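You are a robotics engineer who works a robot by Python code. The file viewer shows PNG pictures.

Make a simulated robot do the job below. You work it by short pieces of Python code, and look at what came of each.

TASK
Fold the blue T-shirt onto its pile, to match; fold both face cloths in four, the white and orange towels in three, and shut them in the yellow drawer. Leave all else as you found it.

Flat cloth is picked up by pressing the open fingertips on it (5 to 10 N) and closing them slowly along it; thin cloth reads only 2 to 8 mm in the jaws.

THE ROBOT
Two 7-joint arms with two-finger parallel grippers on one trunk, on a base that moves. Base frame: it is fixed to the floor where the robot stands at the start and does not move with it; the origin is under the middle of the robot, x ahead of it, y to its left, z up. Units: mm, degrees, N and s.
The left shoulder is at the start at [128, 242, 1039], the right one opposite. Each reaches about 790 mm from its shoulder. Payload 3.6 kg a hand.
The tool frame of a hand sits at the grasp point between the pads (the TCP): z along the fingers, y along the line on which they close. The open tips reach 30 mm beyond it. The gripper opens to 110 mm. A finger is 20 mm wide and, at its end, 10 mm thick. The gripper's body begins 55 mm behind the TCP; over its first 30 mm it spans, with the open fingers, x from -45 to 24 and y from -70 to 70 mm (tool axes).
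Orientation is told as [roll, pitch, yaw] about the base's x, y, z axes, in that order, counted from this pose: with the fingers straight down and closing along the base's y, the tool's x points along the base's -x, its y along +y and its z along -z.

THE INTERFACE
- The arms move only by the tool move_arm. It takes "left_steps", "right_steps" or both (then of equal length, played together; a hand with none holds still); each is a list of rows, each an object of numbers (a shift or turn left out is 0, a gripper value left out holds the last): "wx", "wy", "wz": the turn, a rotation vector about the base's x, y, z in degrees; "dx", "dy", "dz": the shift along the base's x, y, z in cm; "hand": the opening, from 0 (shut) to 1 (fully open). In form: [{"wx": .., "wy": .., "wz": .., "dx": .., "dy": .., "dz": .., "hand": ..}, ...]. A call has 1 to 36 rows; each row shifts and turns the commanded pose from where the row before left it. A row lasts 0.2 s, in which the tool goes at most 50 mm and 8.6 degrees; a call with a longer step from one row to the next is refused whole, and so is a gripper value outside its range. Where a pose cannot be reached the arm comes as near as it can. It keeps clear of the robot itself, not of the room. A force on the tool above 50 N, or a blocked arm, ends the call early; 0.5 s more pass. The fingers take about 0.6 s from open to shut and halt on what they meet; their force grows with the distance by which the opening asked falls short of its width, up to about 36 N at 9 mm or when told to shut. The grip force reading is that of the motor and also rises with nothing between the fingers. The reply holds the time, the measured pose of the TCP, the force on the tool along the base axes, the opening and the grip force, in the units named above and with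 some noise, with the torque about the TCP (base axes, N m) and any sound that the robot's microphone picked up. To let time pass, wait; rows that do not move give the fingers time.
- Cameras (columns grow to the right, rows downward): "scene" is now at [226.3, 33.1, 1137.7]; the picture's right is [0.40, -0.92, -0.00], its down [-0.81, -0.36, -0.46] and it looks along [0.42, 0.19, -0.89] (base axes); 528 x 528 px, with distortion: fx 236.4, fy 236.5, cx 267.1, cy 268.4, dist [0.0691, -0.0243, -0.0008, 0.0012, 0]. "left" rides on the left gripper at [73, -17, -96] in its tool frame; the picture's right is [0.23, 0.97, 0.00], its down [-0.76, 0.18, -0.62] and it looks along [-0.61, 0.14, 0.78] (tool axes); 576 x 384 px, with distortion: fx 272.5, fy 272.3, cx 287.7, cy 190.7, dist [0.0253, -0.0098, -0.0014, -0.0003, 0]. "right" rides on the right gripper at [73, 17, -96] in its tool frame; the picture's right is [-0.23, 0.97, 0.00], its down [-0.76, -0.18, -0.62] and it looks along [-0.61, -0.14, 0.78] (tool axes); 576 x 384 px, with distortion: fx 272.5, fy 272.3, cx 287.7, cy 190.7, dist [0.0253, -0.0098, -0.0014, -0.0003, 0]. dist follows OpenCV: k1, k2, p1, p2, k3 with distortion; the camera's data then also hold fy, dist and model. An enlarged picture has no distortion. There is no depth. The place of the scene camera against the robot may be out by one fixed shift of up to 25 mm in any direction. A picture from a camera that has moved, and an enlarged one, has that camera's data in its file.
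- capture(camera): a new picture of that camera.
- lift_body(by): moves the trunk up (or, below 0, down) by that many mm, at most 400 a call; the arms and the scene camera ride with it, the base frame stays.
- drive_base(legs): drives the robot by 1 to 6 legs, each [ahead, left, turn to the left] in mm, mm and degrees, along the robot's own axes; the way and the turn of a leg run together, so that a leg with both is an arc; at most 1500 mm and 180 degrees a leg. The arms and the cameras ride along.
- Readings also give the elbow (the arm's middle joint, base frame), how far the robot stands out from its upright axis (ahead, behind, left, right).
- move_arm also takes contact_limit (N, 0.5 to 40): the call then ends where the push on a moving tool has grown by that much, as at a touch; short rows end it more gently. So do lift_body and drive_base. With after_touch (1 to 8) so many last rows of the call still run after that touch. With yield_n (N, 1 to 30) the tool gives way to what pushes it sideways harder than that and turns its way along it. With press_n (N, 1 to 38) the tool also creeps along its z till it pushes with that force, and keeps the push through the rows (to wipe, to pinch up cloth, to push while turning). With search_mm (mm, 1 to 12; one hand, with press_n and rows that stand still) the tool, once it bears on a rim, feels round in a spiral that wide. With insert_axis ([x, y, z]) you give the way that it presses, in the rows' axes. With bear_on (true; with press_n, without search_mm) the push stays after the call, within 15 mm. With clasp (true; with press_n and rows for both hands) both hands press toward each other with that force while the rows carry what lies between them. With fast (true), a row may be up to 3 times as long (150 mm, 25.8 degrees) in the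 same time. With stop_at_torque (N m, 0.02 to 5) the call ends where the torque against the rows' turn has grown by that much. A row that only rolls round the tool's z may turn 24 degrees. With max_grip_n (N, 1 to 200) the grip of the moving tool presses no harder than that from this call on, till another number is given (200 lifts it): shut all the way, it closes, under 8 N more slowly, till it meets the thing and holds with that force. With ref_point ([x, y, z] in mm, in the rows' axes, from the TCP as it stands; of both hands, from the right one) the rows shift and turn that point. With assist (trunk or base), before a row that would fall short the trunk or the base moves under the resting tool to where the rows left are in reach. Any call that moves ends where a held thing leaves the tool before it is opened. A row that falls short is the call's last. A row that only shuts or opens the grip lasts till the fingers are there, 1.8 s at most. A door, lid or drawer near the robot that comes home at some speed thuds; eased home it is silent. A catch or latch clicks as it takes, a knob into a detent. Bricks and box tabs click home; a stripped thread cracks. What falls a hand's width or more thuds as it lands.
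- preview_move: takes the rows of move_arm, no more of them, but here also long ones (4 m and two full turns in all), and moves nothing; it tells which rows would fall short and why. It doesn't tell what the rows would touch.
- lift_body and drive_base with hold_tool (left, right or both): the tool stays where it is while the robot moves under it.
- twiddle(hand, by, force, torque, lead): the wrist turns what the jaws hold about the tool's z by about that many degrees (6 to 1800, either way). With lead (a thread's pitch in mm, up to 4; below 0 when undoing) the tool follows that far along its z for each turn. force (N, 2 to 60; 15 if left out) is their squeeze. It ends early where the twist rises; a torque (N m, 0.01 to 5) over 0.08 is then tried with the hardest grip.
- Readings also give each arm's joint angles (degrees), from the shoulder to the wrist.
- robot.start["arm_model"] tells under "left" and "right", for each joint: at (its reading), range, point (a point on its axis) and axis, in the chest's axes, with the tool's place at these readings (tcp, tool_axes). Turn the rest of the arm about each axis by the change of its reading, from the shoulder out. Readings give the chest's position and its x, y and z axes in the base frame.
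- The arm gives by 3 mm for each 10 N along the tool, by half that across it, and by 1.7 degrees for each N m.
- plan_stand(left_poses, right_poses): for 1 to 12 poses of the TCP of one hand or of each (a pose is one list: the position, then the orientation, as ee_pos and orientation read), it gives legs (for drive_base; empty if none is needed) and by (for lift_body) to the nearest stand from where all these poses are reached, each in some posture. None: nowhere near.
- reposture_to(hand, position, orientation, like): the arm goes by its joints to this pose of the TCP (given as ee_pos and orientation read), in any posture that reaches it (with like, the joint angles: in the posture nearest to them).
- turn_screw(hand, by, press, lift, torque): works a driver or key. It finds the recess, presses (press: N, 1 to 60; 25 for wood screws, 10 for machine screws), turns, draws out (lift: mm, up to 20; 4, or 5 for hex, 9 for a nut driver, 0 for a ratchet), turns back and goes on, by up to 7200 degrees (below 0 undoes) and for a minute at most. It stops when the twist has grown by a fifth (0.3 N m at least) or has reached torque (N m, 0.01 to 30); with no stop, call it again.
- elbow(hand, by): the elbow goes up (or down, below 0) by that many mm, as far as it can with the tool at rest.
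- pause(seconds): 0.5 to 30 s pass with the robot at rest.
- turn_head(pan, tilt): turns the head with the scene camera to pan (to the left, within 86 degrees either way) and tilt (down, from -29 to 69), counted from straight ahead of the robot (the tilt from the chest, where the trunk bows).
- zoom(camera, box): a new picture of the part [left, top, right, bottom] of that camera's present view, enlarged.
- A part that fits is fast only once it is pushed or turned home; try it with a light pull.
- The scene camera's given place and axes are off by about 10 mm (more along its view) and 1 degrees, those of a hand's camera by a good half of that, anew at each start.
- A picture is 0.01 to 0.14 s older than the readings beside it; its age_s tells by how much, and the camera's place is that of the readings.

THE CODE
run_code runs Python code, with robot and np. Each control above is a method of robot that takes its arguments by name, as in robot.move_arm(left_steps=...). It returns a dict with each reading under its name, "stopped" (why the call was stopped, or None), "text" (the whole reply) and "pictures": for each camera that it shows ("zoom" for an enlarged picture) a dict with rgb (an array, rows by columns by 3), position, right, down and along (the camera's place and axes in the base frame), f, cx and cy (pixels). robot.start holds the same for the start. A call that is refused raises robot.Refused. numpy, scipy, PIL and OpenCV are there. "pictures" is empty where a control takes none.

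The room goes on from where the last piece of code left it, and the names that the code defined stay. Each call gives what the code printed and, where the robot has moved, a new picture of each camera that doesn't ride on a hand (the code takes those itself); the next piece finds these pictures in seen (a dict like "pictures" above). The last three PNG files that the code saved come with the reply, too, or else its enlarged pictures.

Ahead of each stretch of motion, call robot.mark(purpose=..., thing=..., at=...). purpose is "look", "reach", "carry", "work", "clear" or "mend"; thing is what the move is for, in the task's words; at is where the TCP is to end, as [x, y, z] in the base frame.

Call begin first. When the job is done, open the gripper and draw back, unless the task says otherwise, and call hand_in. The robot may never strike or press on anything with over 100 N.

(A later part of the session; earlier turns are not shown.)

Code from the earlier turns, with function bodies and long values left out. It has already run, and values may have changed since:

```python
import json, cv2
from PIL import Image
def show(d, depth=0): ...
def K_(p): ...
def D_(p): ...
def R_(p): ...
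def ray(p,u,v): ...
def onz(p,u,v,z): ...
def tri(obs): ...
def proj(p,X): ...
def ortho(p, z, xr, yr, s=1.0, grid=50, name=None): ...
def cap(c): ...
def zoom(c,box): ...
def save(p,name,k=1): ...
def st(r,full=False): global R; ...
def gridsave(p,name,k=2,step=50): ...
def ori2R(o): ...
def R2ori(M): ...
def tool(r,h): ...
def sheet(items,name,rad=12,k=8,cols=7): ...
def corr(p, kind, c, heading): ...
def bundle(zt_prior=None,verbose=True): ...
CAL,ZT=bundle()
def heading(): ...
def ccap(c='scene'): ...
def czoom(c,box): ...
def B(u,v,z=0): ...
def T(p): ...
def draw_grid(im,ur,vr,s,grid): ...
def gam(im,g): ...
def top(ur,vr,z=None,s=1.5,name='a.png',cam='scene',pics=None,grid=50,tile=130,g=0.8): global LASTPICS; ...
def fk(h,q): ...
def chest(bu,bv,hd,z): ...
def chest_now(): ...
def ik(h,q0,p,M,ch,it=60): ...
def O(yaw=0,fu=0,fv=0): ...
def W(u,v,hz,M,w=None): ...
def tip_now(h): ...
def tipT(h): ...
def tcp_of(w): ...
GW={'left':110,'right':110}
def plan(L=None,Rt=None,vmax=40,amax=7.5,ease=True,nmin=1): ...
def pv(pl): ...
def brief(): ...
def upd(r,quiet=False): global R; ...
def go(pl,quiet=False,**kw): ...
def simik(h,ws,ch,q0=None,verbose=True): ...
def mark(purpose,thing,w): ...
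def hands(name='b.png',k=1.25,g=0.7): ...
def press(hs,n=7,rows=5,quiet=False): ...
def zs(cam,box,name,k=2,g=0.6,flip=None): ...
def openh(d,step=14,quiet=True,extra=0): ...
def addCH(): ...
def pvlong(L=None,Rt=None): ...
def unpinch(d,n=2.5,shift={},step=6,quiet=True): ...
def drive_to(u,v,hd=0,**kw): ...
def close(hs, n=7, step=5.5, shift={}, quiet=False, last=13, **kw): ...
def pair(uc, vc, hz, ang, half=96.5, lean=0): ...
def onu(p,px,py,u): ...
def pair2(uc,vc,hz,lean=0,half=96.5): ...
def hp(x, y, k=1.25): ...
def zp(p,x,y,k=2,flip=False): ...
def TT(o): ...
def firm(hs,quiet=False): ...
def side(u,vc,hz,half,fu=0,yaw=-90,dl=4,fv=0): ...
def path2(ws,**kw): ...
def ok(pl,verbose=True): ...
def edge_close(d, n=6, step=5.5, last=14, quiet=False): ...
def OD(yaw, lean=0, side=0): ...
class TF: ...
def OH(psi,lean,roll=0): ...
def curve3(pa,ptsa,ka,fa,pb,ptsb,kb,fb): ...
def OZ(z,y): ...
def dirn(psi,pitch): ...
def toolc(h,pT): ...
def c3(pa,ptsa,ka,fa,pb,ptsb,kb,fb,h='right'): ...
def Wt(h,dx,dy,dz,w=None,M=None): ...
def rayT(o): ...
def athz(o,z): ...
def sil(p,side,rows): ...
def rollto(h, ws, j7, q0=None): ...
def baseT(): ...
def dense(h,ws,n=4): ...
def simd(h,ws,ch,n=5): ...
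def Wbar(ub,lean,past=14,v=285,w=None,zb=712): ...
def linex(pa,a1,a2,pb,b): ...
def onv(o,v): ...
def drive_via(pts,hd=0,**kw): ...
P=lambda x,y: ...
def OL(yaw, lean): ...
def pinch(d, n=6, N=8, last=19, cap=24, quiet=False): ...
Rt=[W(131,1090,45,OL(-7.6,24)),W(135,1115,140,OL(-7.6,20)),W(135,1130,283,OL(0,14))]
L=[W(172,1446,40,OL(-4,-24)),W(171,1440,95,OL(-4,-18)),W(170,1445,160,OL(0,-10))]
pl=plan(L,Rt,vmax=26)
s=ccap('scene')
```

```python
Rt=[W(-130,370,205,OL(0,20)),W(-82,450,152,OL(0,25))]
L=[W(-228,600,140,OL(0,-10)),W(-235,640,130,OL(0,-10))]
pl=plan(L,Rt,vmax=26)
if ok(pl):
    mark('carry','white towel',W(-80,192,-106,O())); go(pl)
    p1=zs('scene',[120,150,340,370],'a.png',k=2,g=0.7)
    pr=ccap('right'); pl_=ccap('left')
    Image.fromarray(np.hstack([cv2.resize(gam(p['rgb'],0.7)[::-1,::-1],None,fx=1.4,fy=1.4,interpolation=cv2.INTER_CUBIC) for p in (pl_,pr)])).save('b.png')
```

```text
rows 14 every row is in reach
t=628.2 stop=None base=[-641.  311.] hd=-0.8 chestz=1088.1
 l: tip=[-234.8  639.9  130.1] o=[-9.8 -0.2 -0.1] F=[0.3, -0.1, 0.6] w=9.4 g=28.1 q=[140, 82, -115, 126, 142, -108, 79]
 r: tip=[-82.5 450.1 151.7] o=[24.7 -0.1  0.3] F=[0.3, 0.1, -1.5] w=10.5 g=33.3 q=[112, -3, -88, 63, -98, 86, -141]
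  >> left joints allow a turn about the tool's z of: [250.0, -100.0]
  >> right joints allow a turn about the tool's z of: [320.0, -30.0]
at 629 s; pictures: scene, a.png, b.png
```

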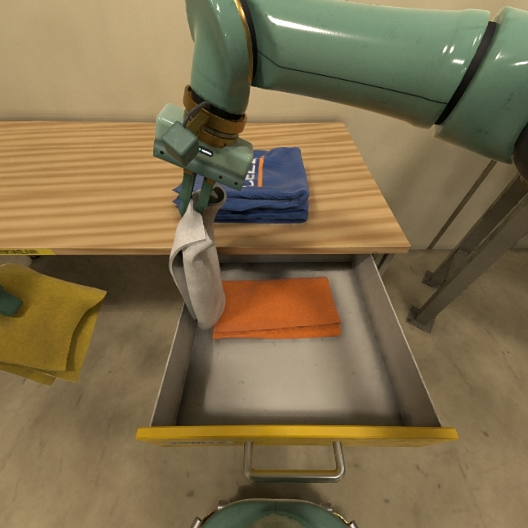

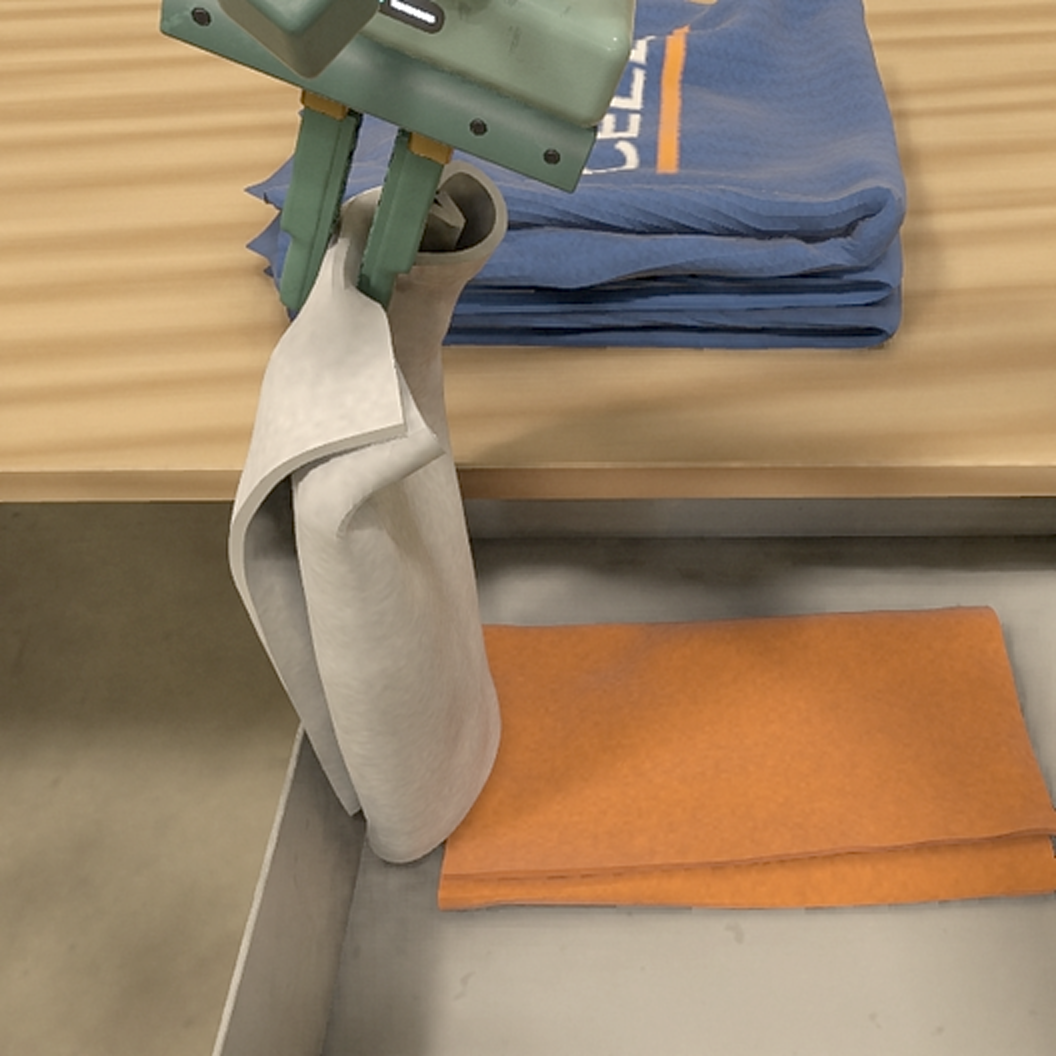

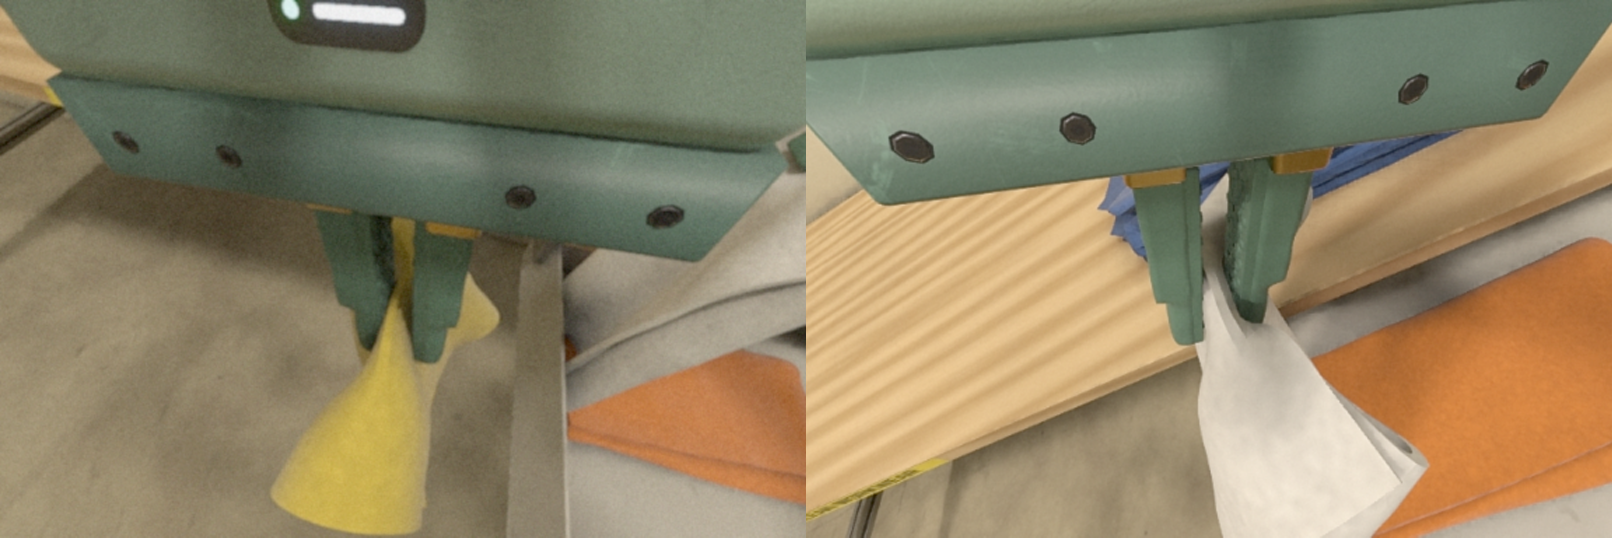

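```python
Rt=[W(-82,452,142,OL(0,25)),W(-82,412,110,OL(0,28)),W(-82,354,60,OL(0,30)),W(-82,298,6,OL(0,26))]
pl=plan(None,Rt,vmax=20)
if ok(pl):
    go(pl)
    p1=zs('scene',[180,215,340,375],'a.png',k=2,g=0.7)
    pr=ccap('right'); pl_=ccap('left')
    Image.fromarray(np.hstack([cv2.resize(gam(p['rgb'],0.7)[::-1,::-1],None,fx=1.4,fy=1.4,interpolation=cv2.INTER_CUBIC) for p in (pl_,pr)])).save('b.png')
```

```text
rows 12 every row is in reach
t=631.8 stop=None base=[-641.  311.] hd=-0.8 chestz=1088.1
 l: tip=[-235.2  639.8  129.6] o=[-9.8 -0.2 -0.1] F=[0.3, 0.0, 0.4] w=9.4 g=28.3 q=[140, 82, -115, 126, 141, -108, 79]
 r: tip=[-81.9 298.3   6.4] o=[26.3  0.  -0.4] F=[0.2, 0.1, -1.0] w=10.5 g=33.2 q=[97, 24, -93, 86, -102, 71, -142]
  >> right joints allow a turn about the tool's z of: [340.0, -30.0]
at 632 s; pictures: scene, a.png, b.png
```

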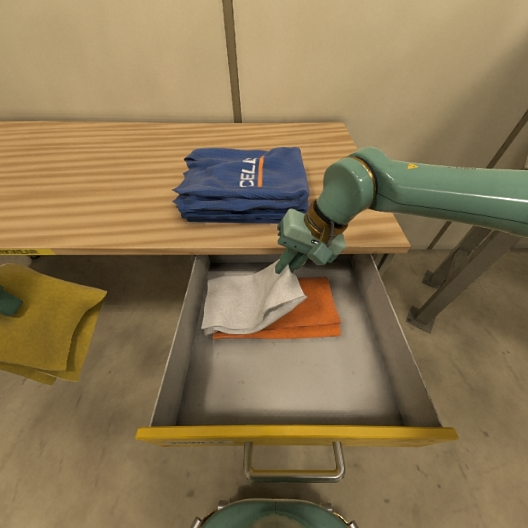

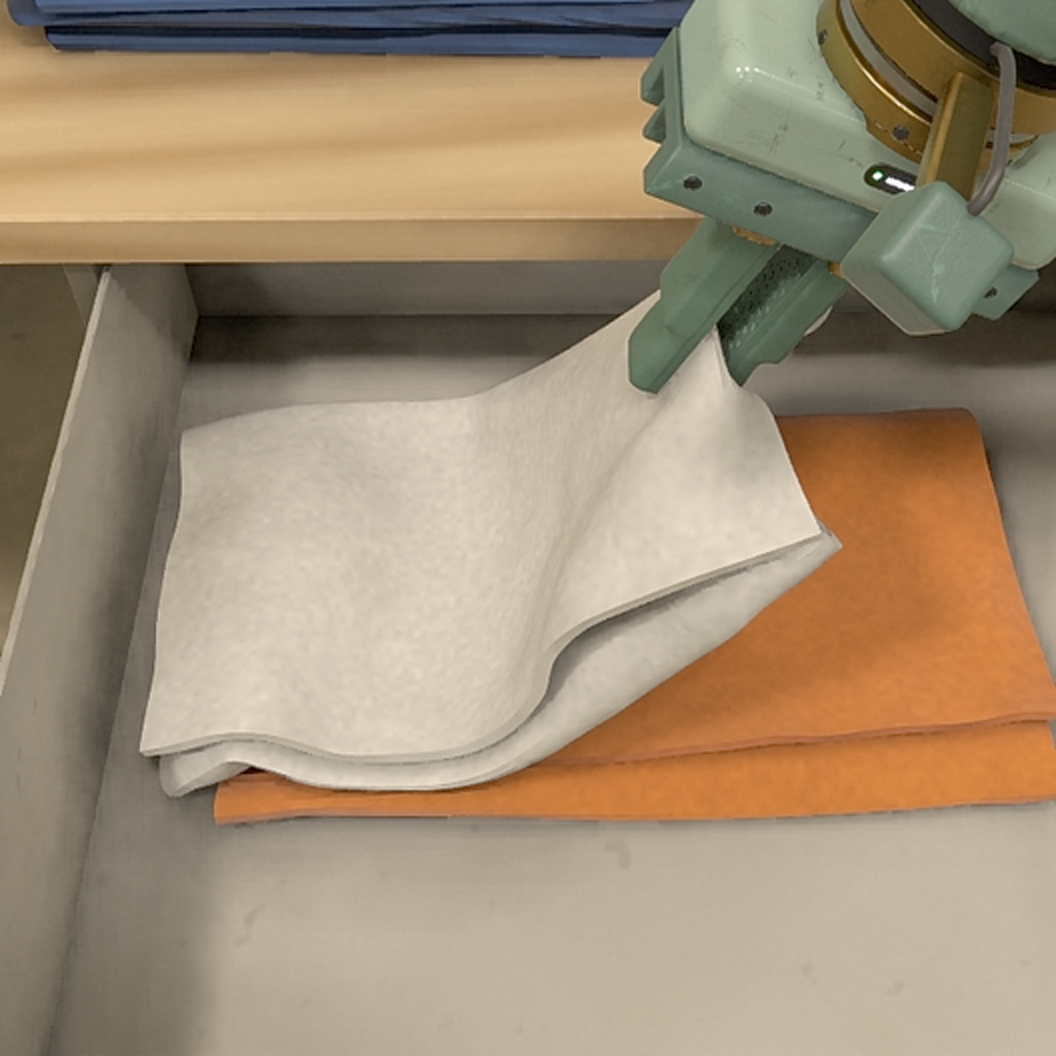

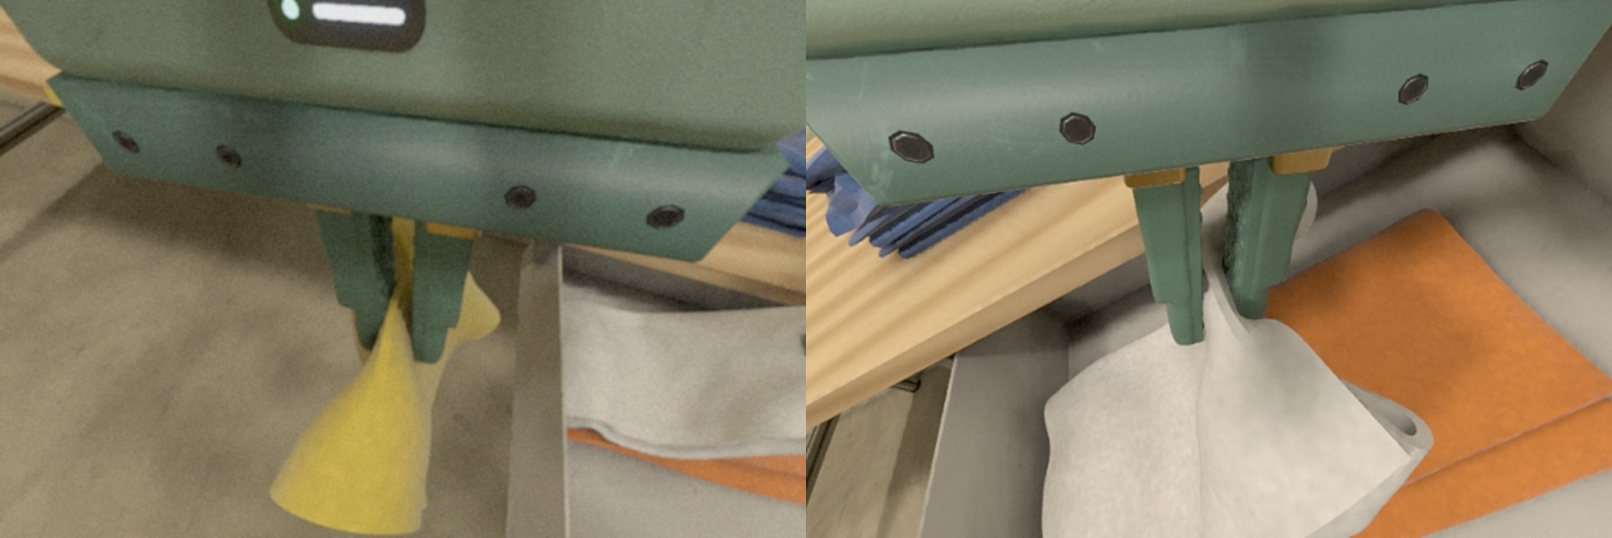

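```python
Rt=[W(-84,246,-44,OL(0,18)),W(-86,216,-82,OL(0,8)),W(-86,200,-105,OL(0,0))]
pl=plan(None,Rt,vmax=17)
if ok(pl):
    go(pl)
    _=top((-250,100),(40,540),z=ZT-110,s=2,name='a.png')
    p3=zs('right',[100,0,480,250],'b.png',k=2,g=0.7)
```

```text
rows 10 every row is in reach
t=635.0 stop=None base=[-641.  311.] hd=-0.8 chestz=1088.1
 l: tip=[-235.3  640.1  129.6] o=[-9.8 -0.2 -0.1] F=[0.2, 0.0, 0.4] w=9.4 g=28.5 q=[140, 82, -115, 126, 141, -108, 79]
 r: tip=[ -85.8  199.6 -104.6] o=[-0.  -0.1 -0. ] F=[0.2, 0.8, -0.2] w=10.5 g=33.7 q=[97, 20, -110, 80, -115, 78, -141]
  >> right joints allow a turn about the tool's z of: [340.0, -30.0]
at 635 s; pictures: scene, a.png, b.png
```

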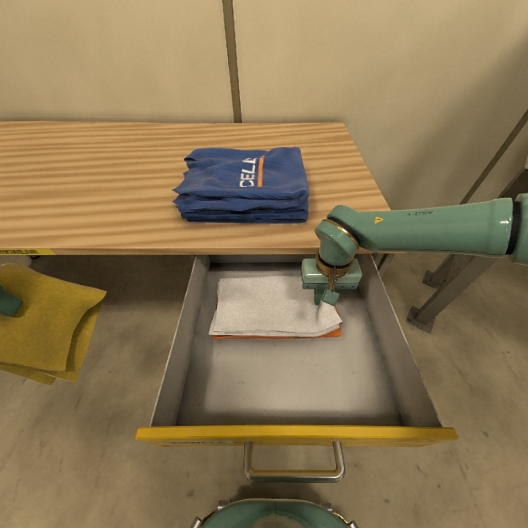

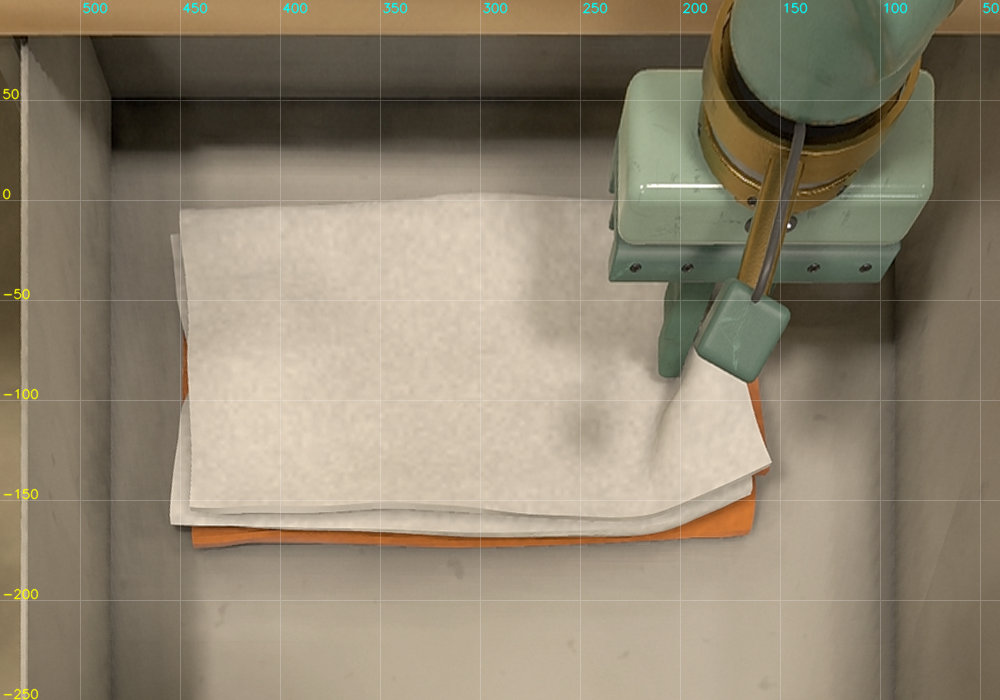

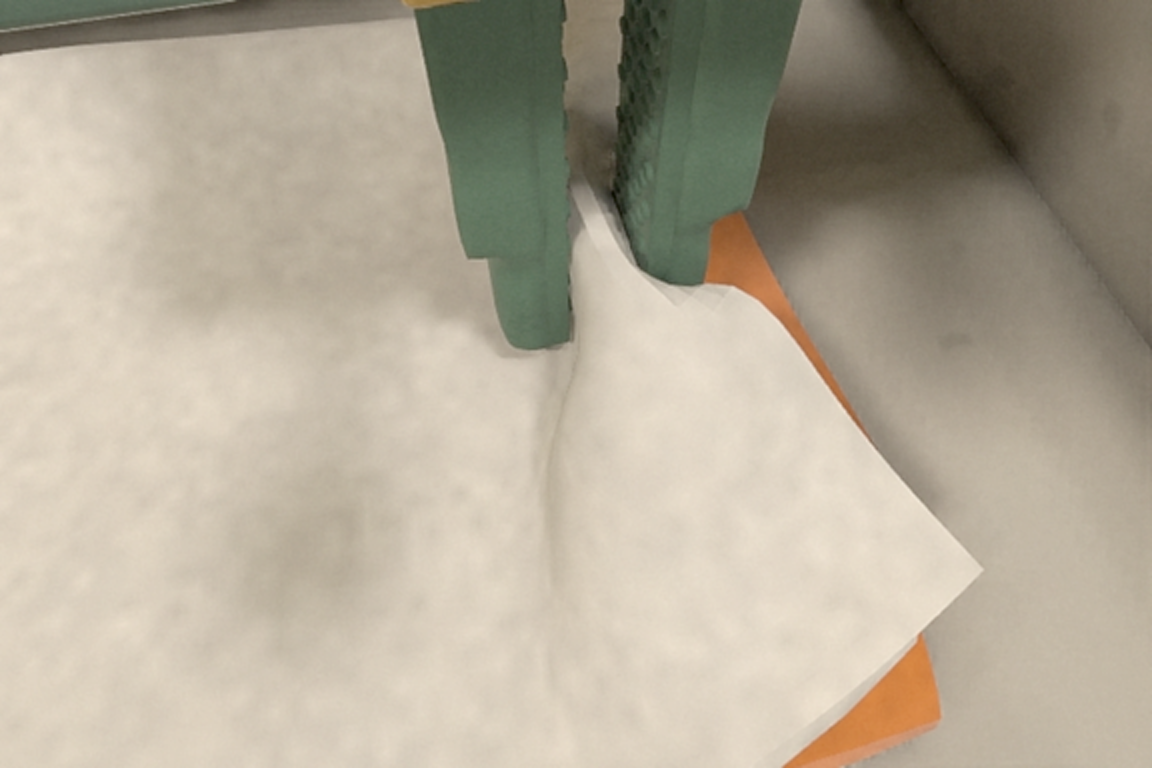

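```python
GW['right']=R['right_gripper_width']
Rt=[W(-86,194,-104,OL(0,-3),40),W(-86,172,-104,OL(0,-11))]
pl=plan(None,Rt,vmax=5.5,ease=False)
mark('clear','white towel',W(-200,20,90,O()))
if ok(pl): go(pl,quiet=True)
Rt=[W(-88,170,-65,OL(0,-11)),W(-125,140,25,OL(0,-4)),W(-190,50,85,OL(-5,5)),W(-200,30,90,OL(-5,8))]
L=[W(-238,615,130,OL(0,-10)),W(-248,500,122,OL(0,-10)),W(-256,340,70,OL(0,-12)),W(-256,278,-5,OL(0,-15))]
pl=plan(L,Rt,vmax=30)
simd('left',L,chest(-641,311,-0.8,1088))
if ok(pl):
    mark('carry','yellow face cloth',W(-256,417,-113,O())); go(pl)
    _=top((-400,100),(40,540),z=ZT-110,s=2,name='a.png')
    p1=zs('scene',[190,240,380,430],'b.png',k=2,g=0.7)
```

```text
rows 6 every row is in reach
l [-238.  615.  931.] err 0.0 0.0 q [ 133.   80. -108.  128.  141. -106.   83.] elb [-446.  852. 1116.] d 314.0
l [-248.  500.  923.] err 0.0 0.0 q [ 128.   60. -103.  135.  133.  -93.  101.] elb [-358.  806. 1148.] d 286.0
l [-256.  340.  871.] err 0.0 0.0 q [ 117.   28. -102.  127.  116.  -79.  121.] elb [-244.  670. 1140.] d 319.0
l [-256.  278.  796.] err 0.0 0.0 q [ 104.   18. -104.  119.  100.  -75.  125.] elb [-222.  615. 1073.] d 356.0
rows 16 every row is in reach
t=640.5 stop=None base=[-641.  311.] hd=-0.8 chestz=1087.8
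 l: tip=[-256.6  277.5   -4.6] o=[-14.9   0.2   0.1] F=[0.1, 0.2, 0.5] w=9.4 g=28.8 q=[114, 15, -114, 119, 100, -62, 123]
 r: tip=[-200.2   30.5   89.9] o=[ 7.9 -0.1 -4.8] F=[-0.1, -0.1, -0.4] w=40.2 g=0.1 q=[125, 67, -109, 122, -108, 95, -151]
  >> left joints allow a turn about the tool's z of: [300.0, -50.0]
  >> right joints allow a turn about the tool's z of: [330.0, -20.0]
at 642 s; pictures: scene, a.png, b.png
```

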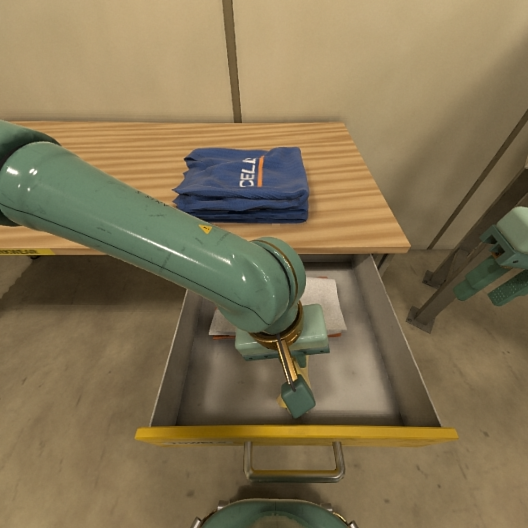

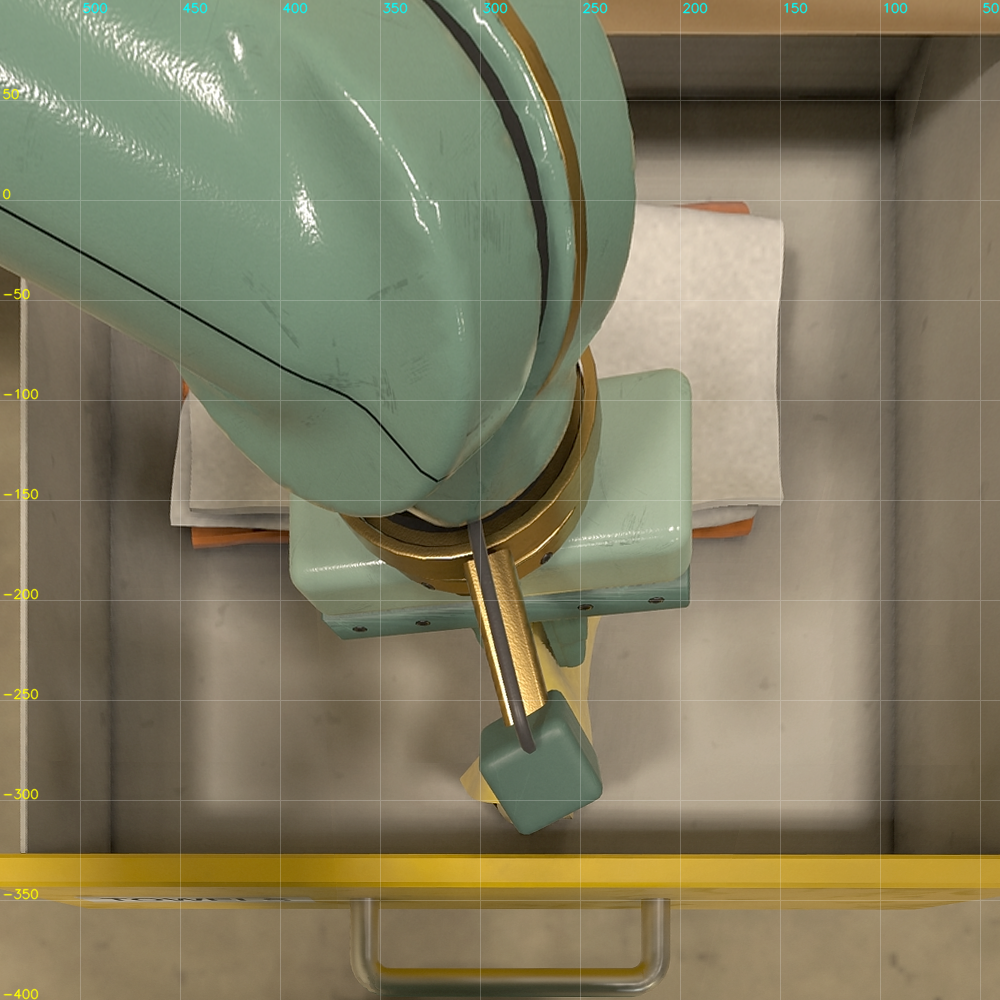

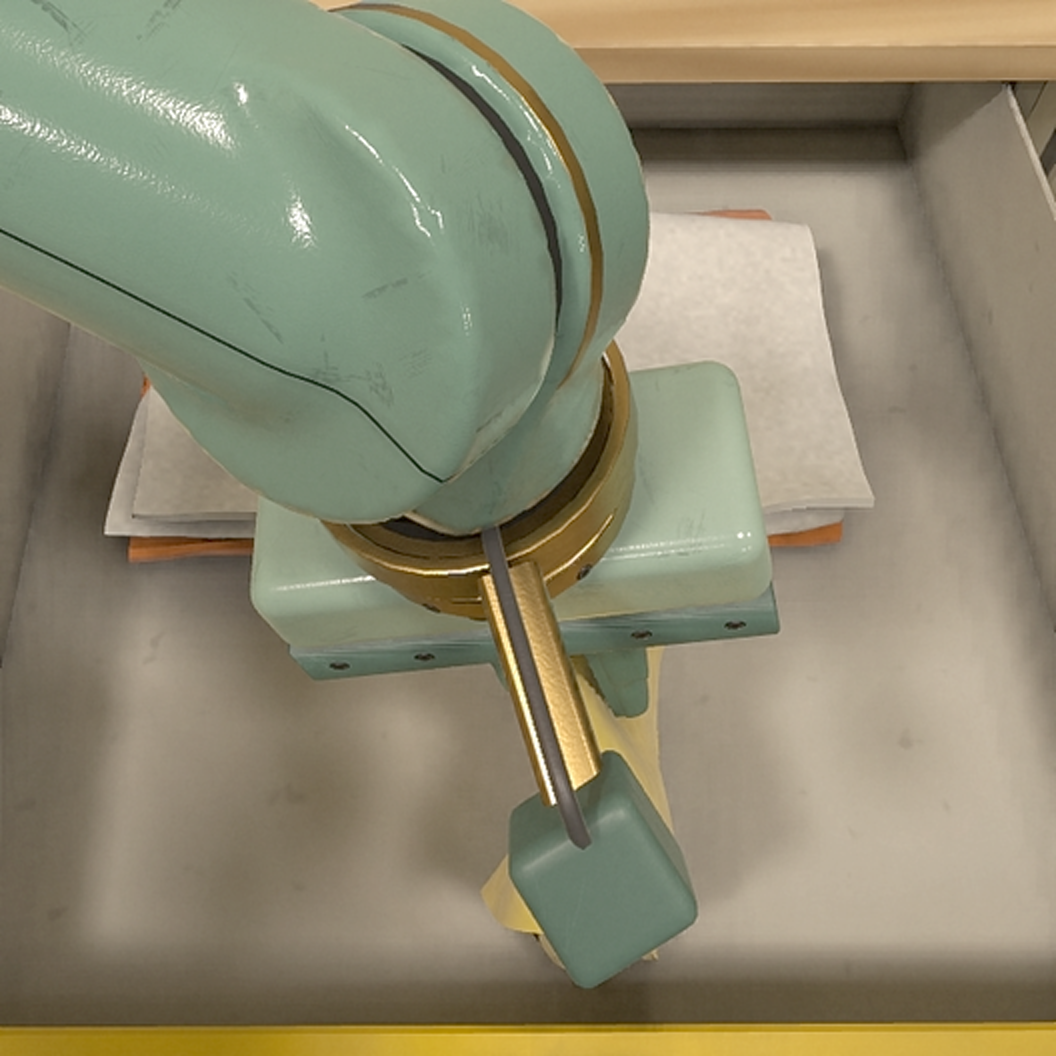

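```python
L=[W(-256,283,-15,OL(0,-18)),W(-256,310,-26,OL(0,-24)),W(-256,343,-46,OL(0,-27)),W(-256,382,-76,OL(0,-20)),W(-256,405,-99,OL(0,-7)),W(-256,416,-112,OL(0,3))]
pl=plan(L,None,vmax=14)
if ok(pl):
    go(pl)
    _=top((-400,-100),(240,540),z=ZT-118,s=3,name='a.png')
    p2=zs('left',[100,0,480,250],'b.png',k=2,g=0.7)
```

```text
rows 14 every row is in reach
t=645.1 stop=None base=[-641.  311.] hd=-0.8 chestz=1088.3
 l: tip=[-254.9  416.5 -112. ] o=[ 2.7 -0.2  0.2] F=[0.2, -0.5, 1.2] w=9.4 g=27.6 q=[106, 22, -128, 119, 91, -70, 122]
 r: tip=[-200.3   30.6   90. ] o=[ 7.8 -0.1 -4.8] F=[0.1, -0.1, -0.5] w=40.2 g=0.1 q=[125, 67, -109, 122, -108, 95, -151]
  >> left joints allow a turn about the tool's z of: [290.0, -50.0]
at 645 s; pictures: scene, a.png, b.png
```

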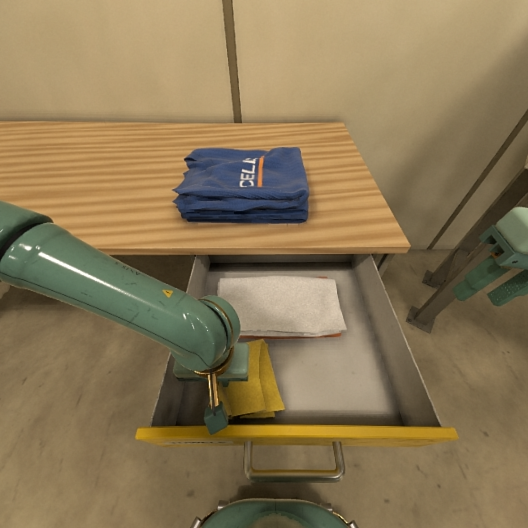

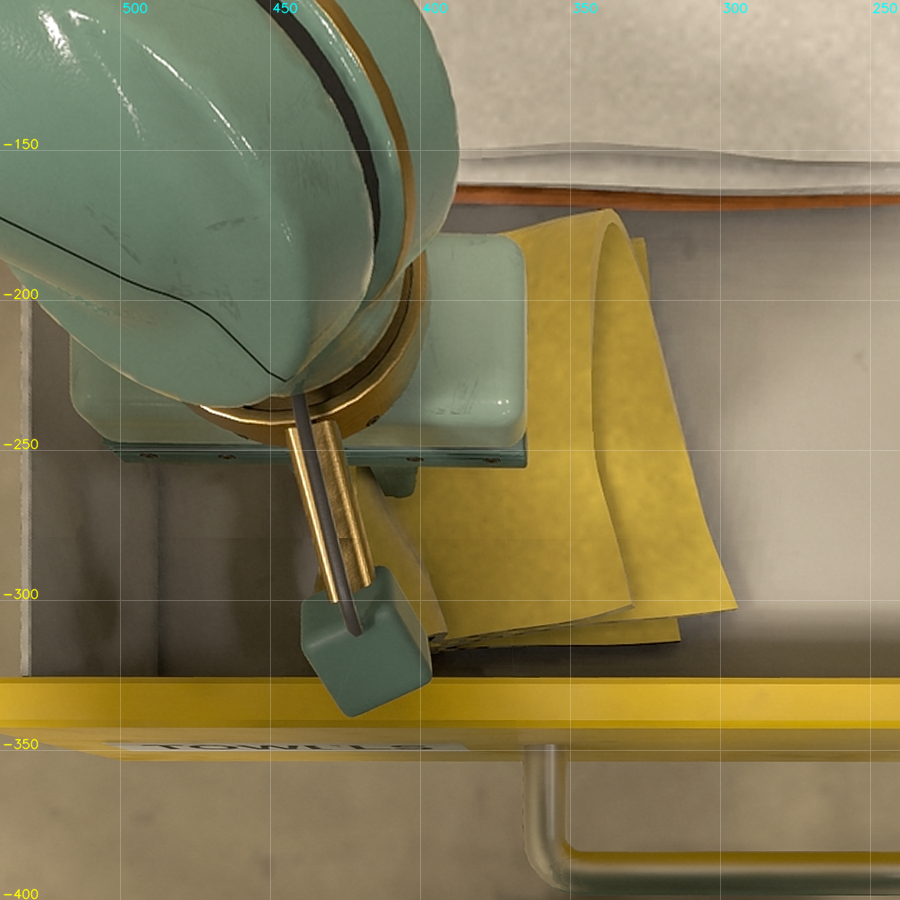

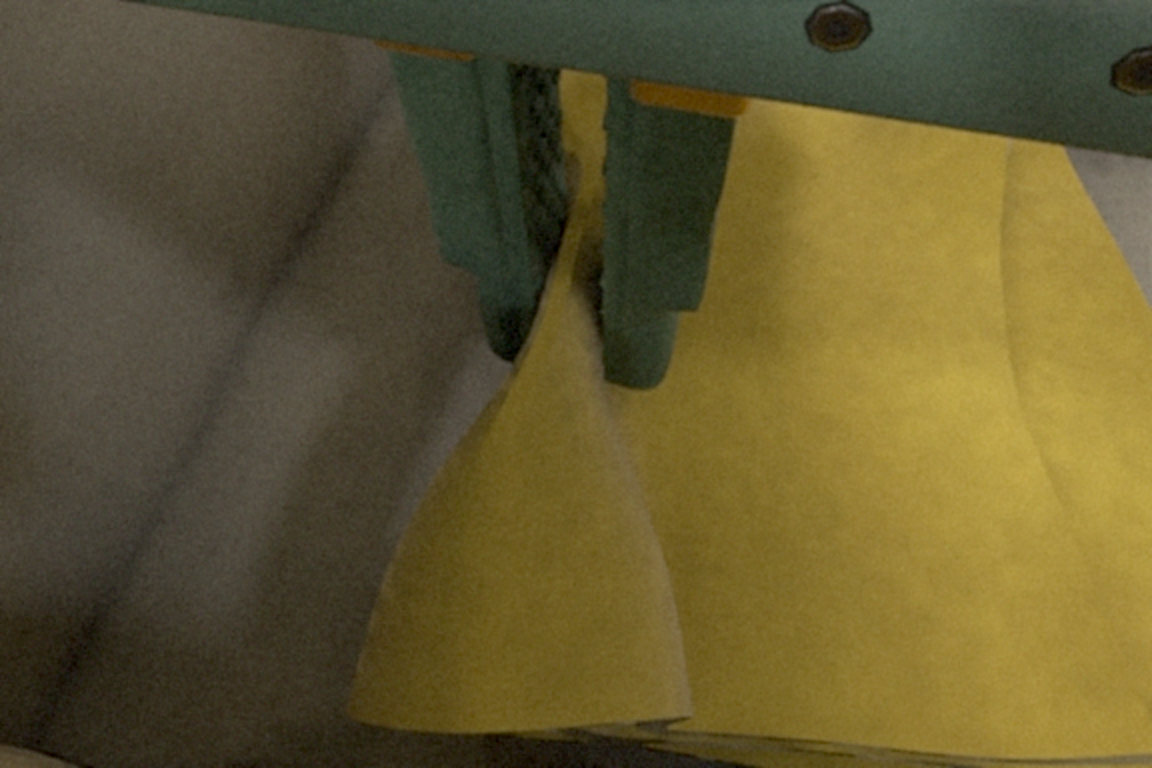

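```python
GW['left']=R['left_gripper_width']
L=[W(-255,424,-108,OL(0,6),38),W(-255,434,-100,OL(0,11))]
pl=plan(L,None,vmax=5,ease=False)
mark('clear','yellow face cloth',W(-220,480,90,O()))
if ok(pl):
    go(pl)
    _=top((-400,-100),(240,540),z=ZT-118,s=3,name='a.png')
    p2=zs('left',[100,0,480,250],'b.png',k=2,g=0.6)
```

```text
rows 5 every row is in reach
t=646.6 stop=None base=[-641.  311.] hd=-0.8 chestz=1088.3
 l: tip=[-255.3  434.1  -99.7] o=[10.8  0.3 -0.2] F=[0.4, -0.2, 0.8] w=38.1 g=0.0 q=[110, 18, -130, 119, 99, -76, 124]
 r: tip=[-200.2   30.5   89.9] o=[ 7.8 -0.1 -4.8] F=[0.1, 0.0, -0.4] w=40.2 g=0.0 q=[125, 67, -109, 122, -108, 95, -151]
  >> left joints allow a turn about the tool's z of: [300.0, -50.0]
at 647 s; pictures: scene, a.png, b.png
```

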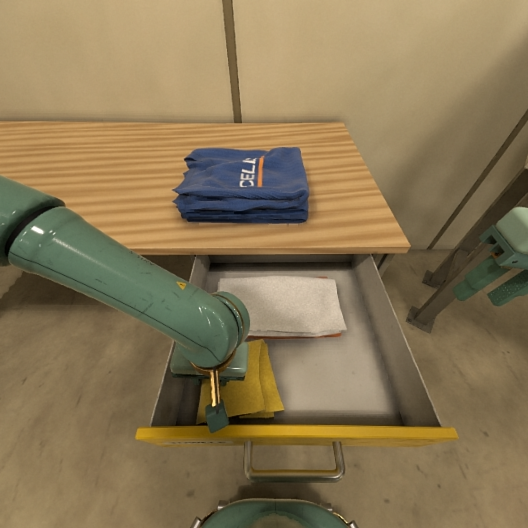

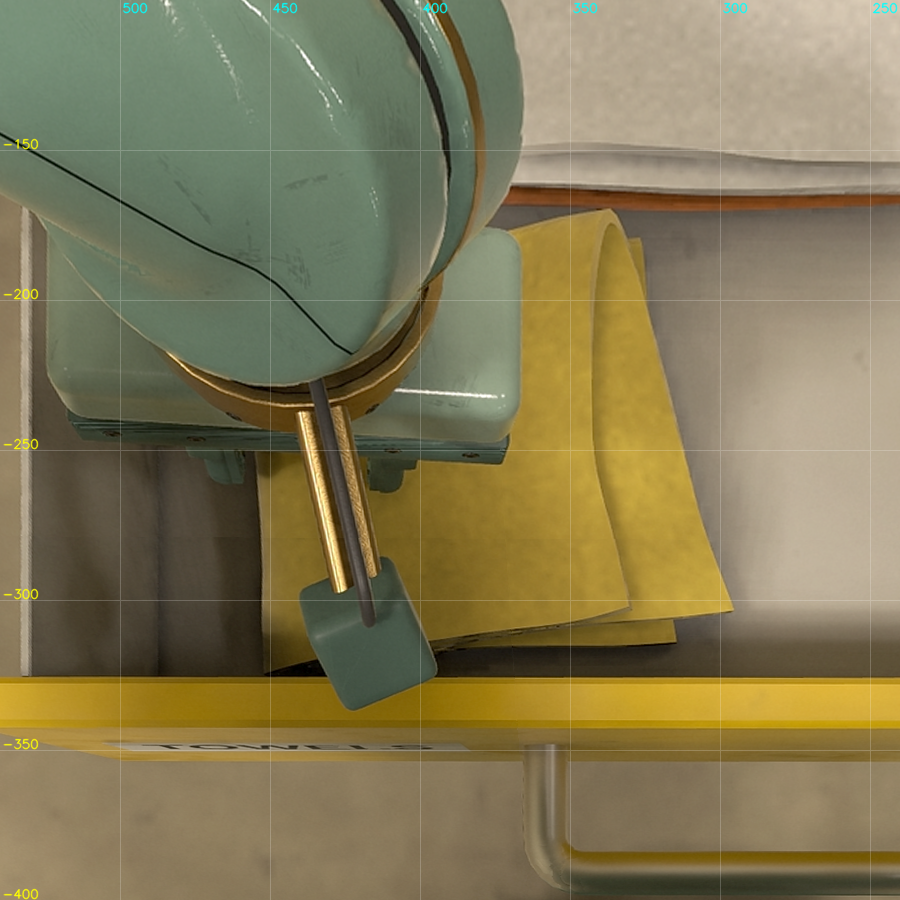

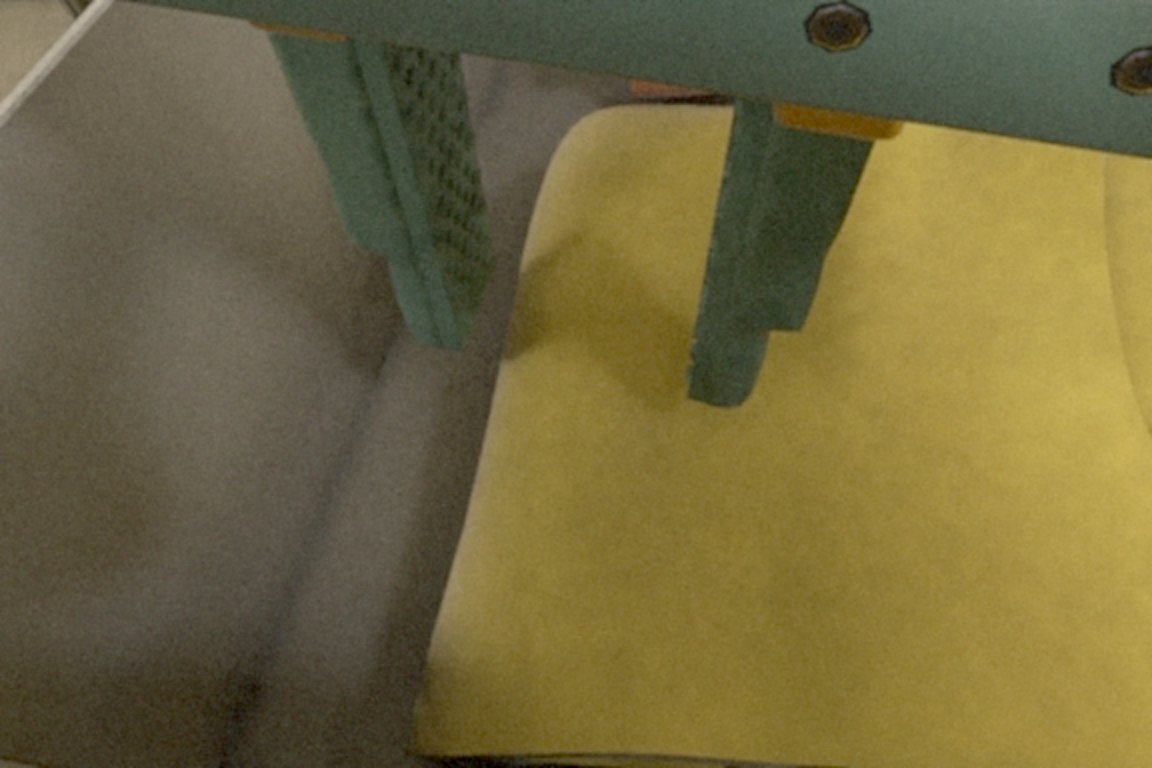

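```python
L=[W(-254,434,-55,OL(0,10)),W(-240,470,40,OL(0,4)),W(-215,560,100,OL(0,0))]
Rt=[W(-200,32,90,OL(-5,8)),W(-200,60,92,OL(-4,10)),W(-200,130,95,OL(-2,14),48)]
pl=plan(L,Rt,vmax=36)
if ok(pl):
    go(pl)
    _=top((-400,100),(40,540),z=ZT-116,s=2,name='a.png')
    p1=zs('scene',[185,325,305,445],'b.png',k=2,g=0.6)
```

```text
rows 9 every row is in reach
t=649.2 stop=None base=[-641.  311.] hd=-0.8 chestz=1088.3
 l: tip=[-214.9  559.6   99.5] o=[ 0.2 -0.4 -0.2] F=[-0.1, -0.2, 0.7] w=38.1 g=0.0 q=[142, 58, -126, 128, 130, -91, 91]
 r: tip=[-199.8  130.3   94.9] o=[14.2  0.2 -2. ] F=[0.2, 0.2, -0.6] w=48.3 g=0.0 q=[119, 55, -102, 124, -102, 86, -138]
  >> left joints allow a turn about the tool's z of: [310.0, -90.0]
  >> right joints allow a turn about the tool's z of: [350.0, -30.0]
at 649 s; pictures: scene, a.png, b.png
```

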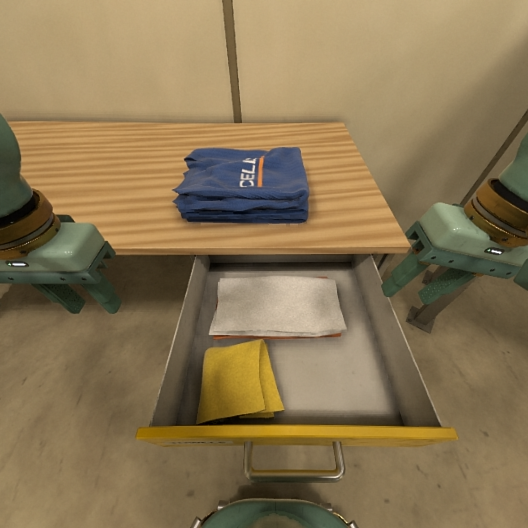

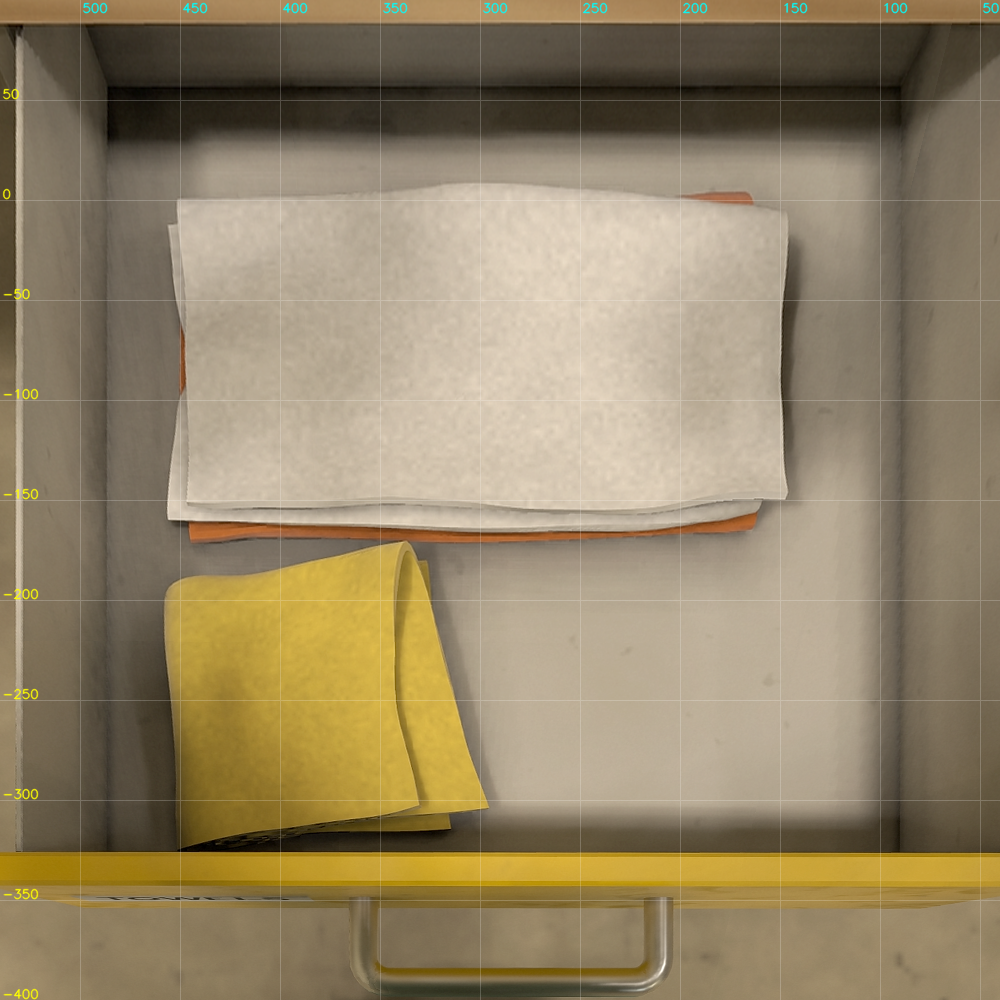

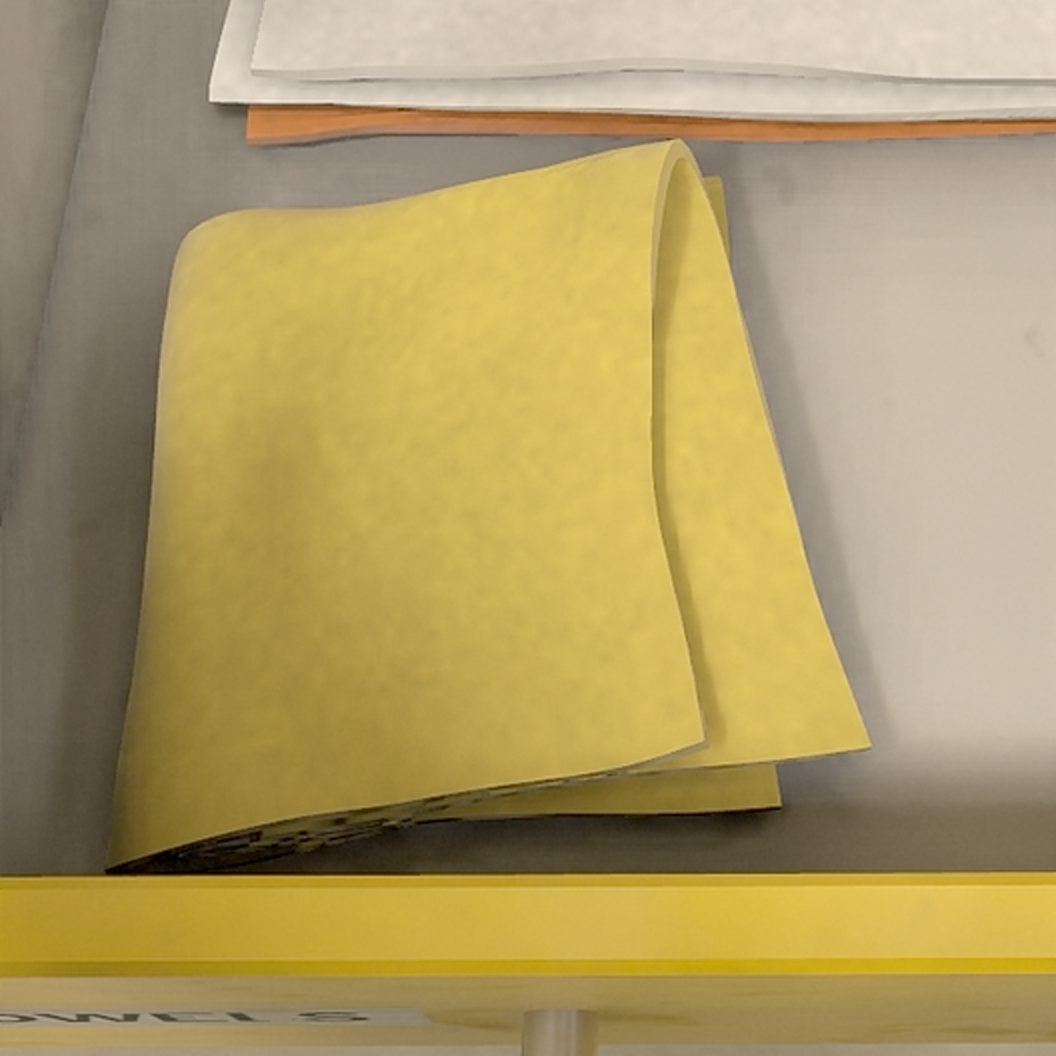

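```python
p1=zs('scene',[235,385,295,430],'a.png',k=2,g=0.45)
p2=zs('scene',[190,390,250,435],'b.png',k=2,g=0.4)
p3=zs('right',[400,0,576,130],'c.png',k=2,g=0.5)
```

```text
at 649 s; pictures: a.png, b.png, c.png
```

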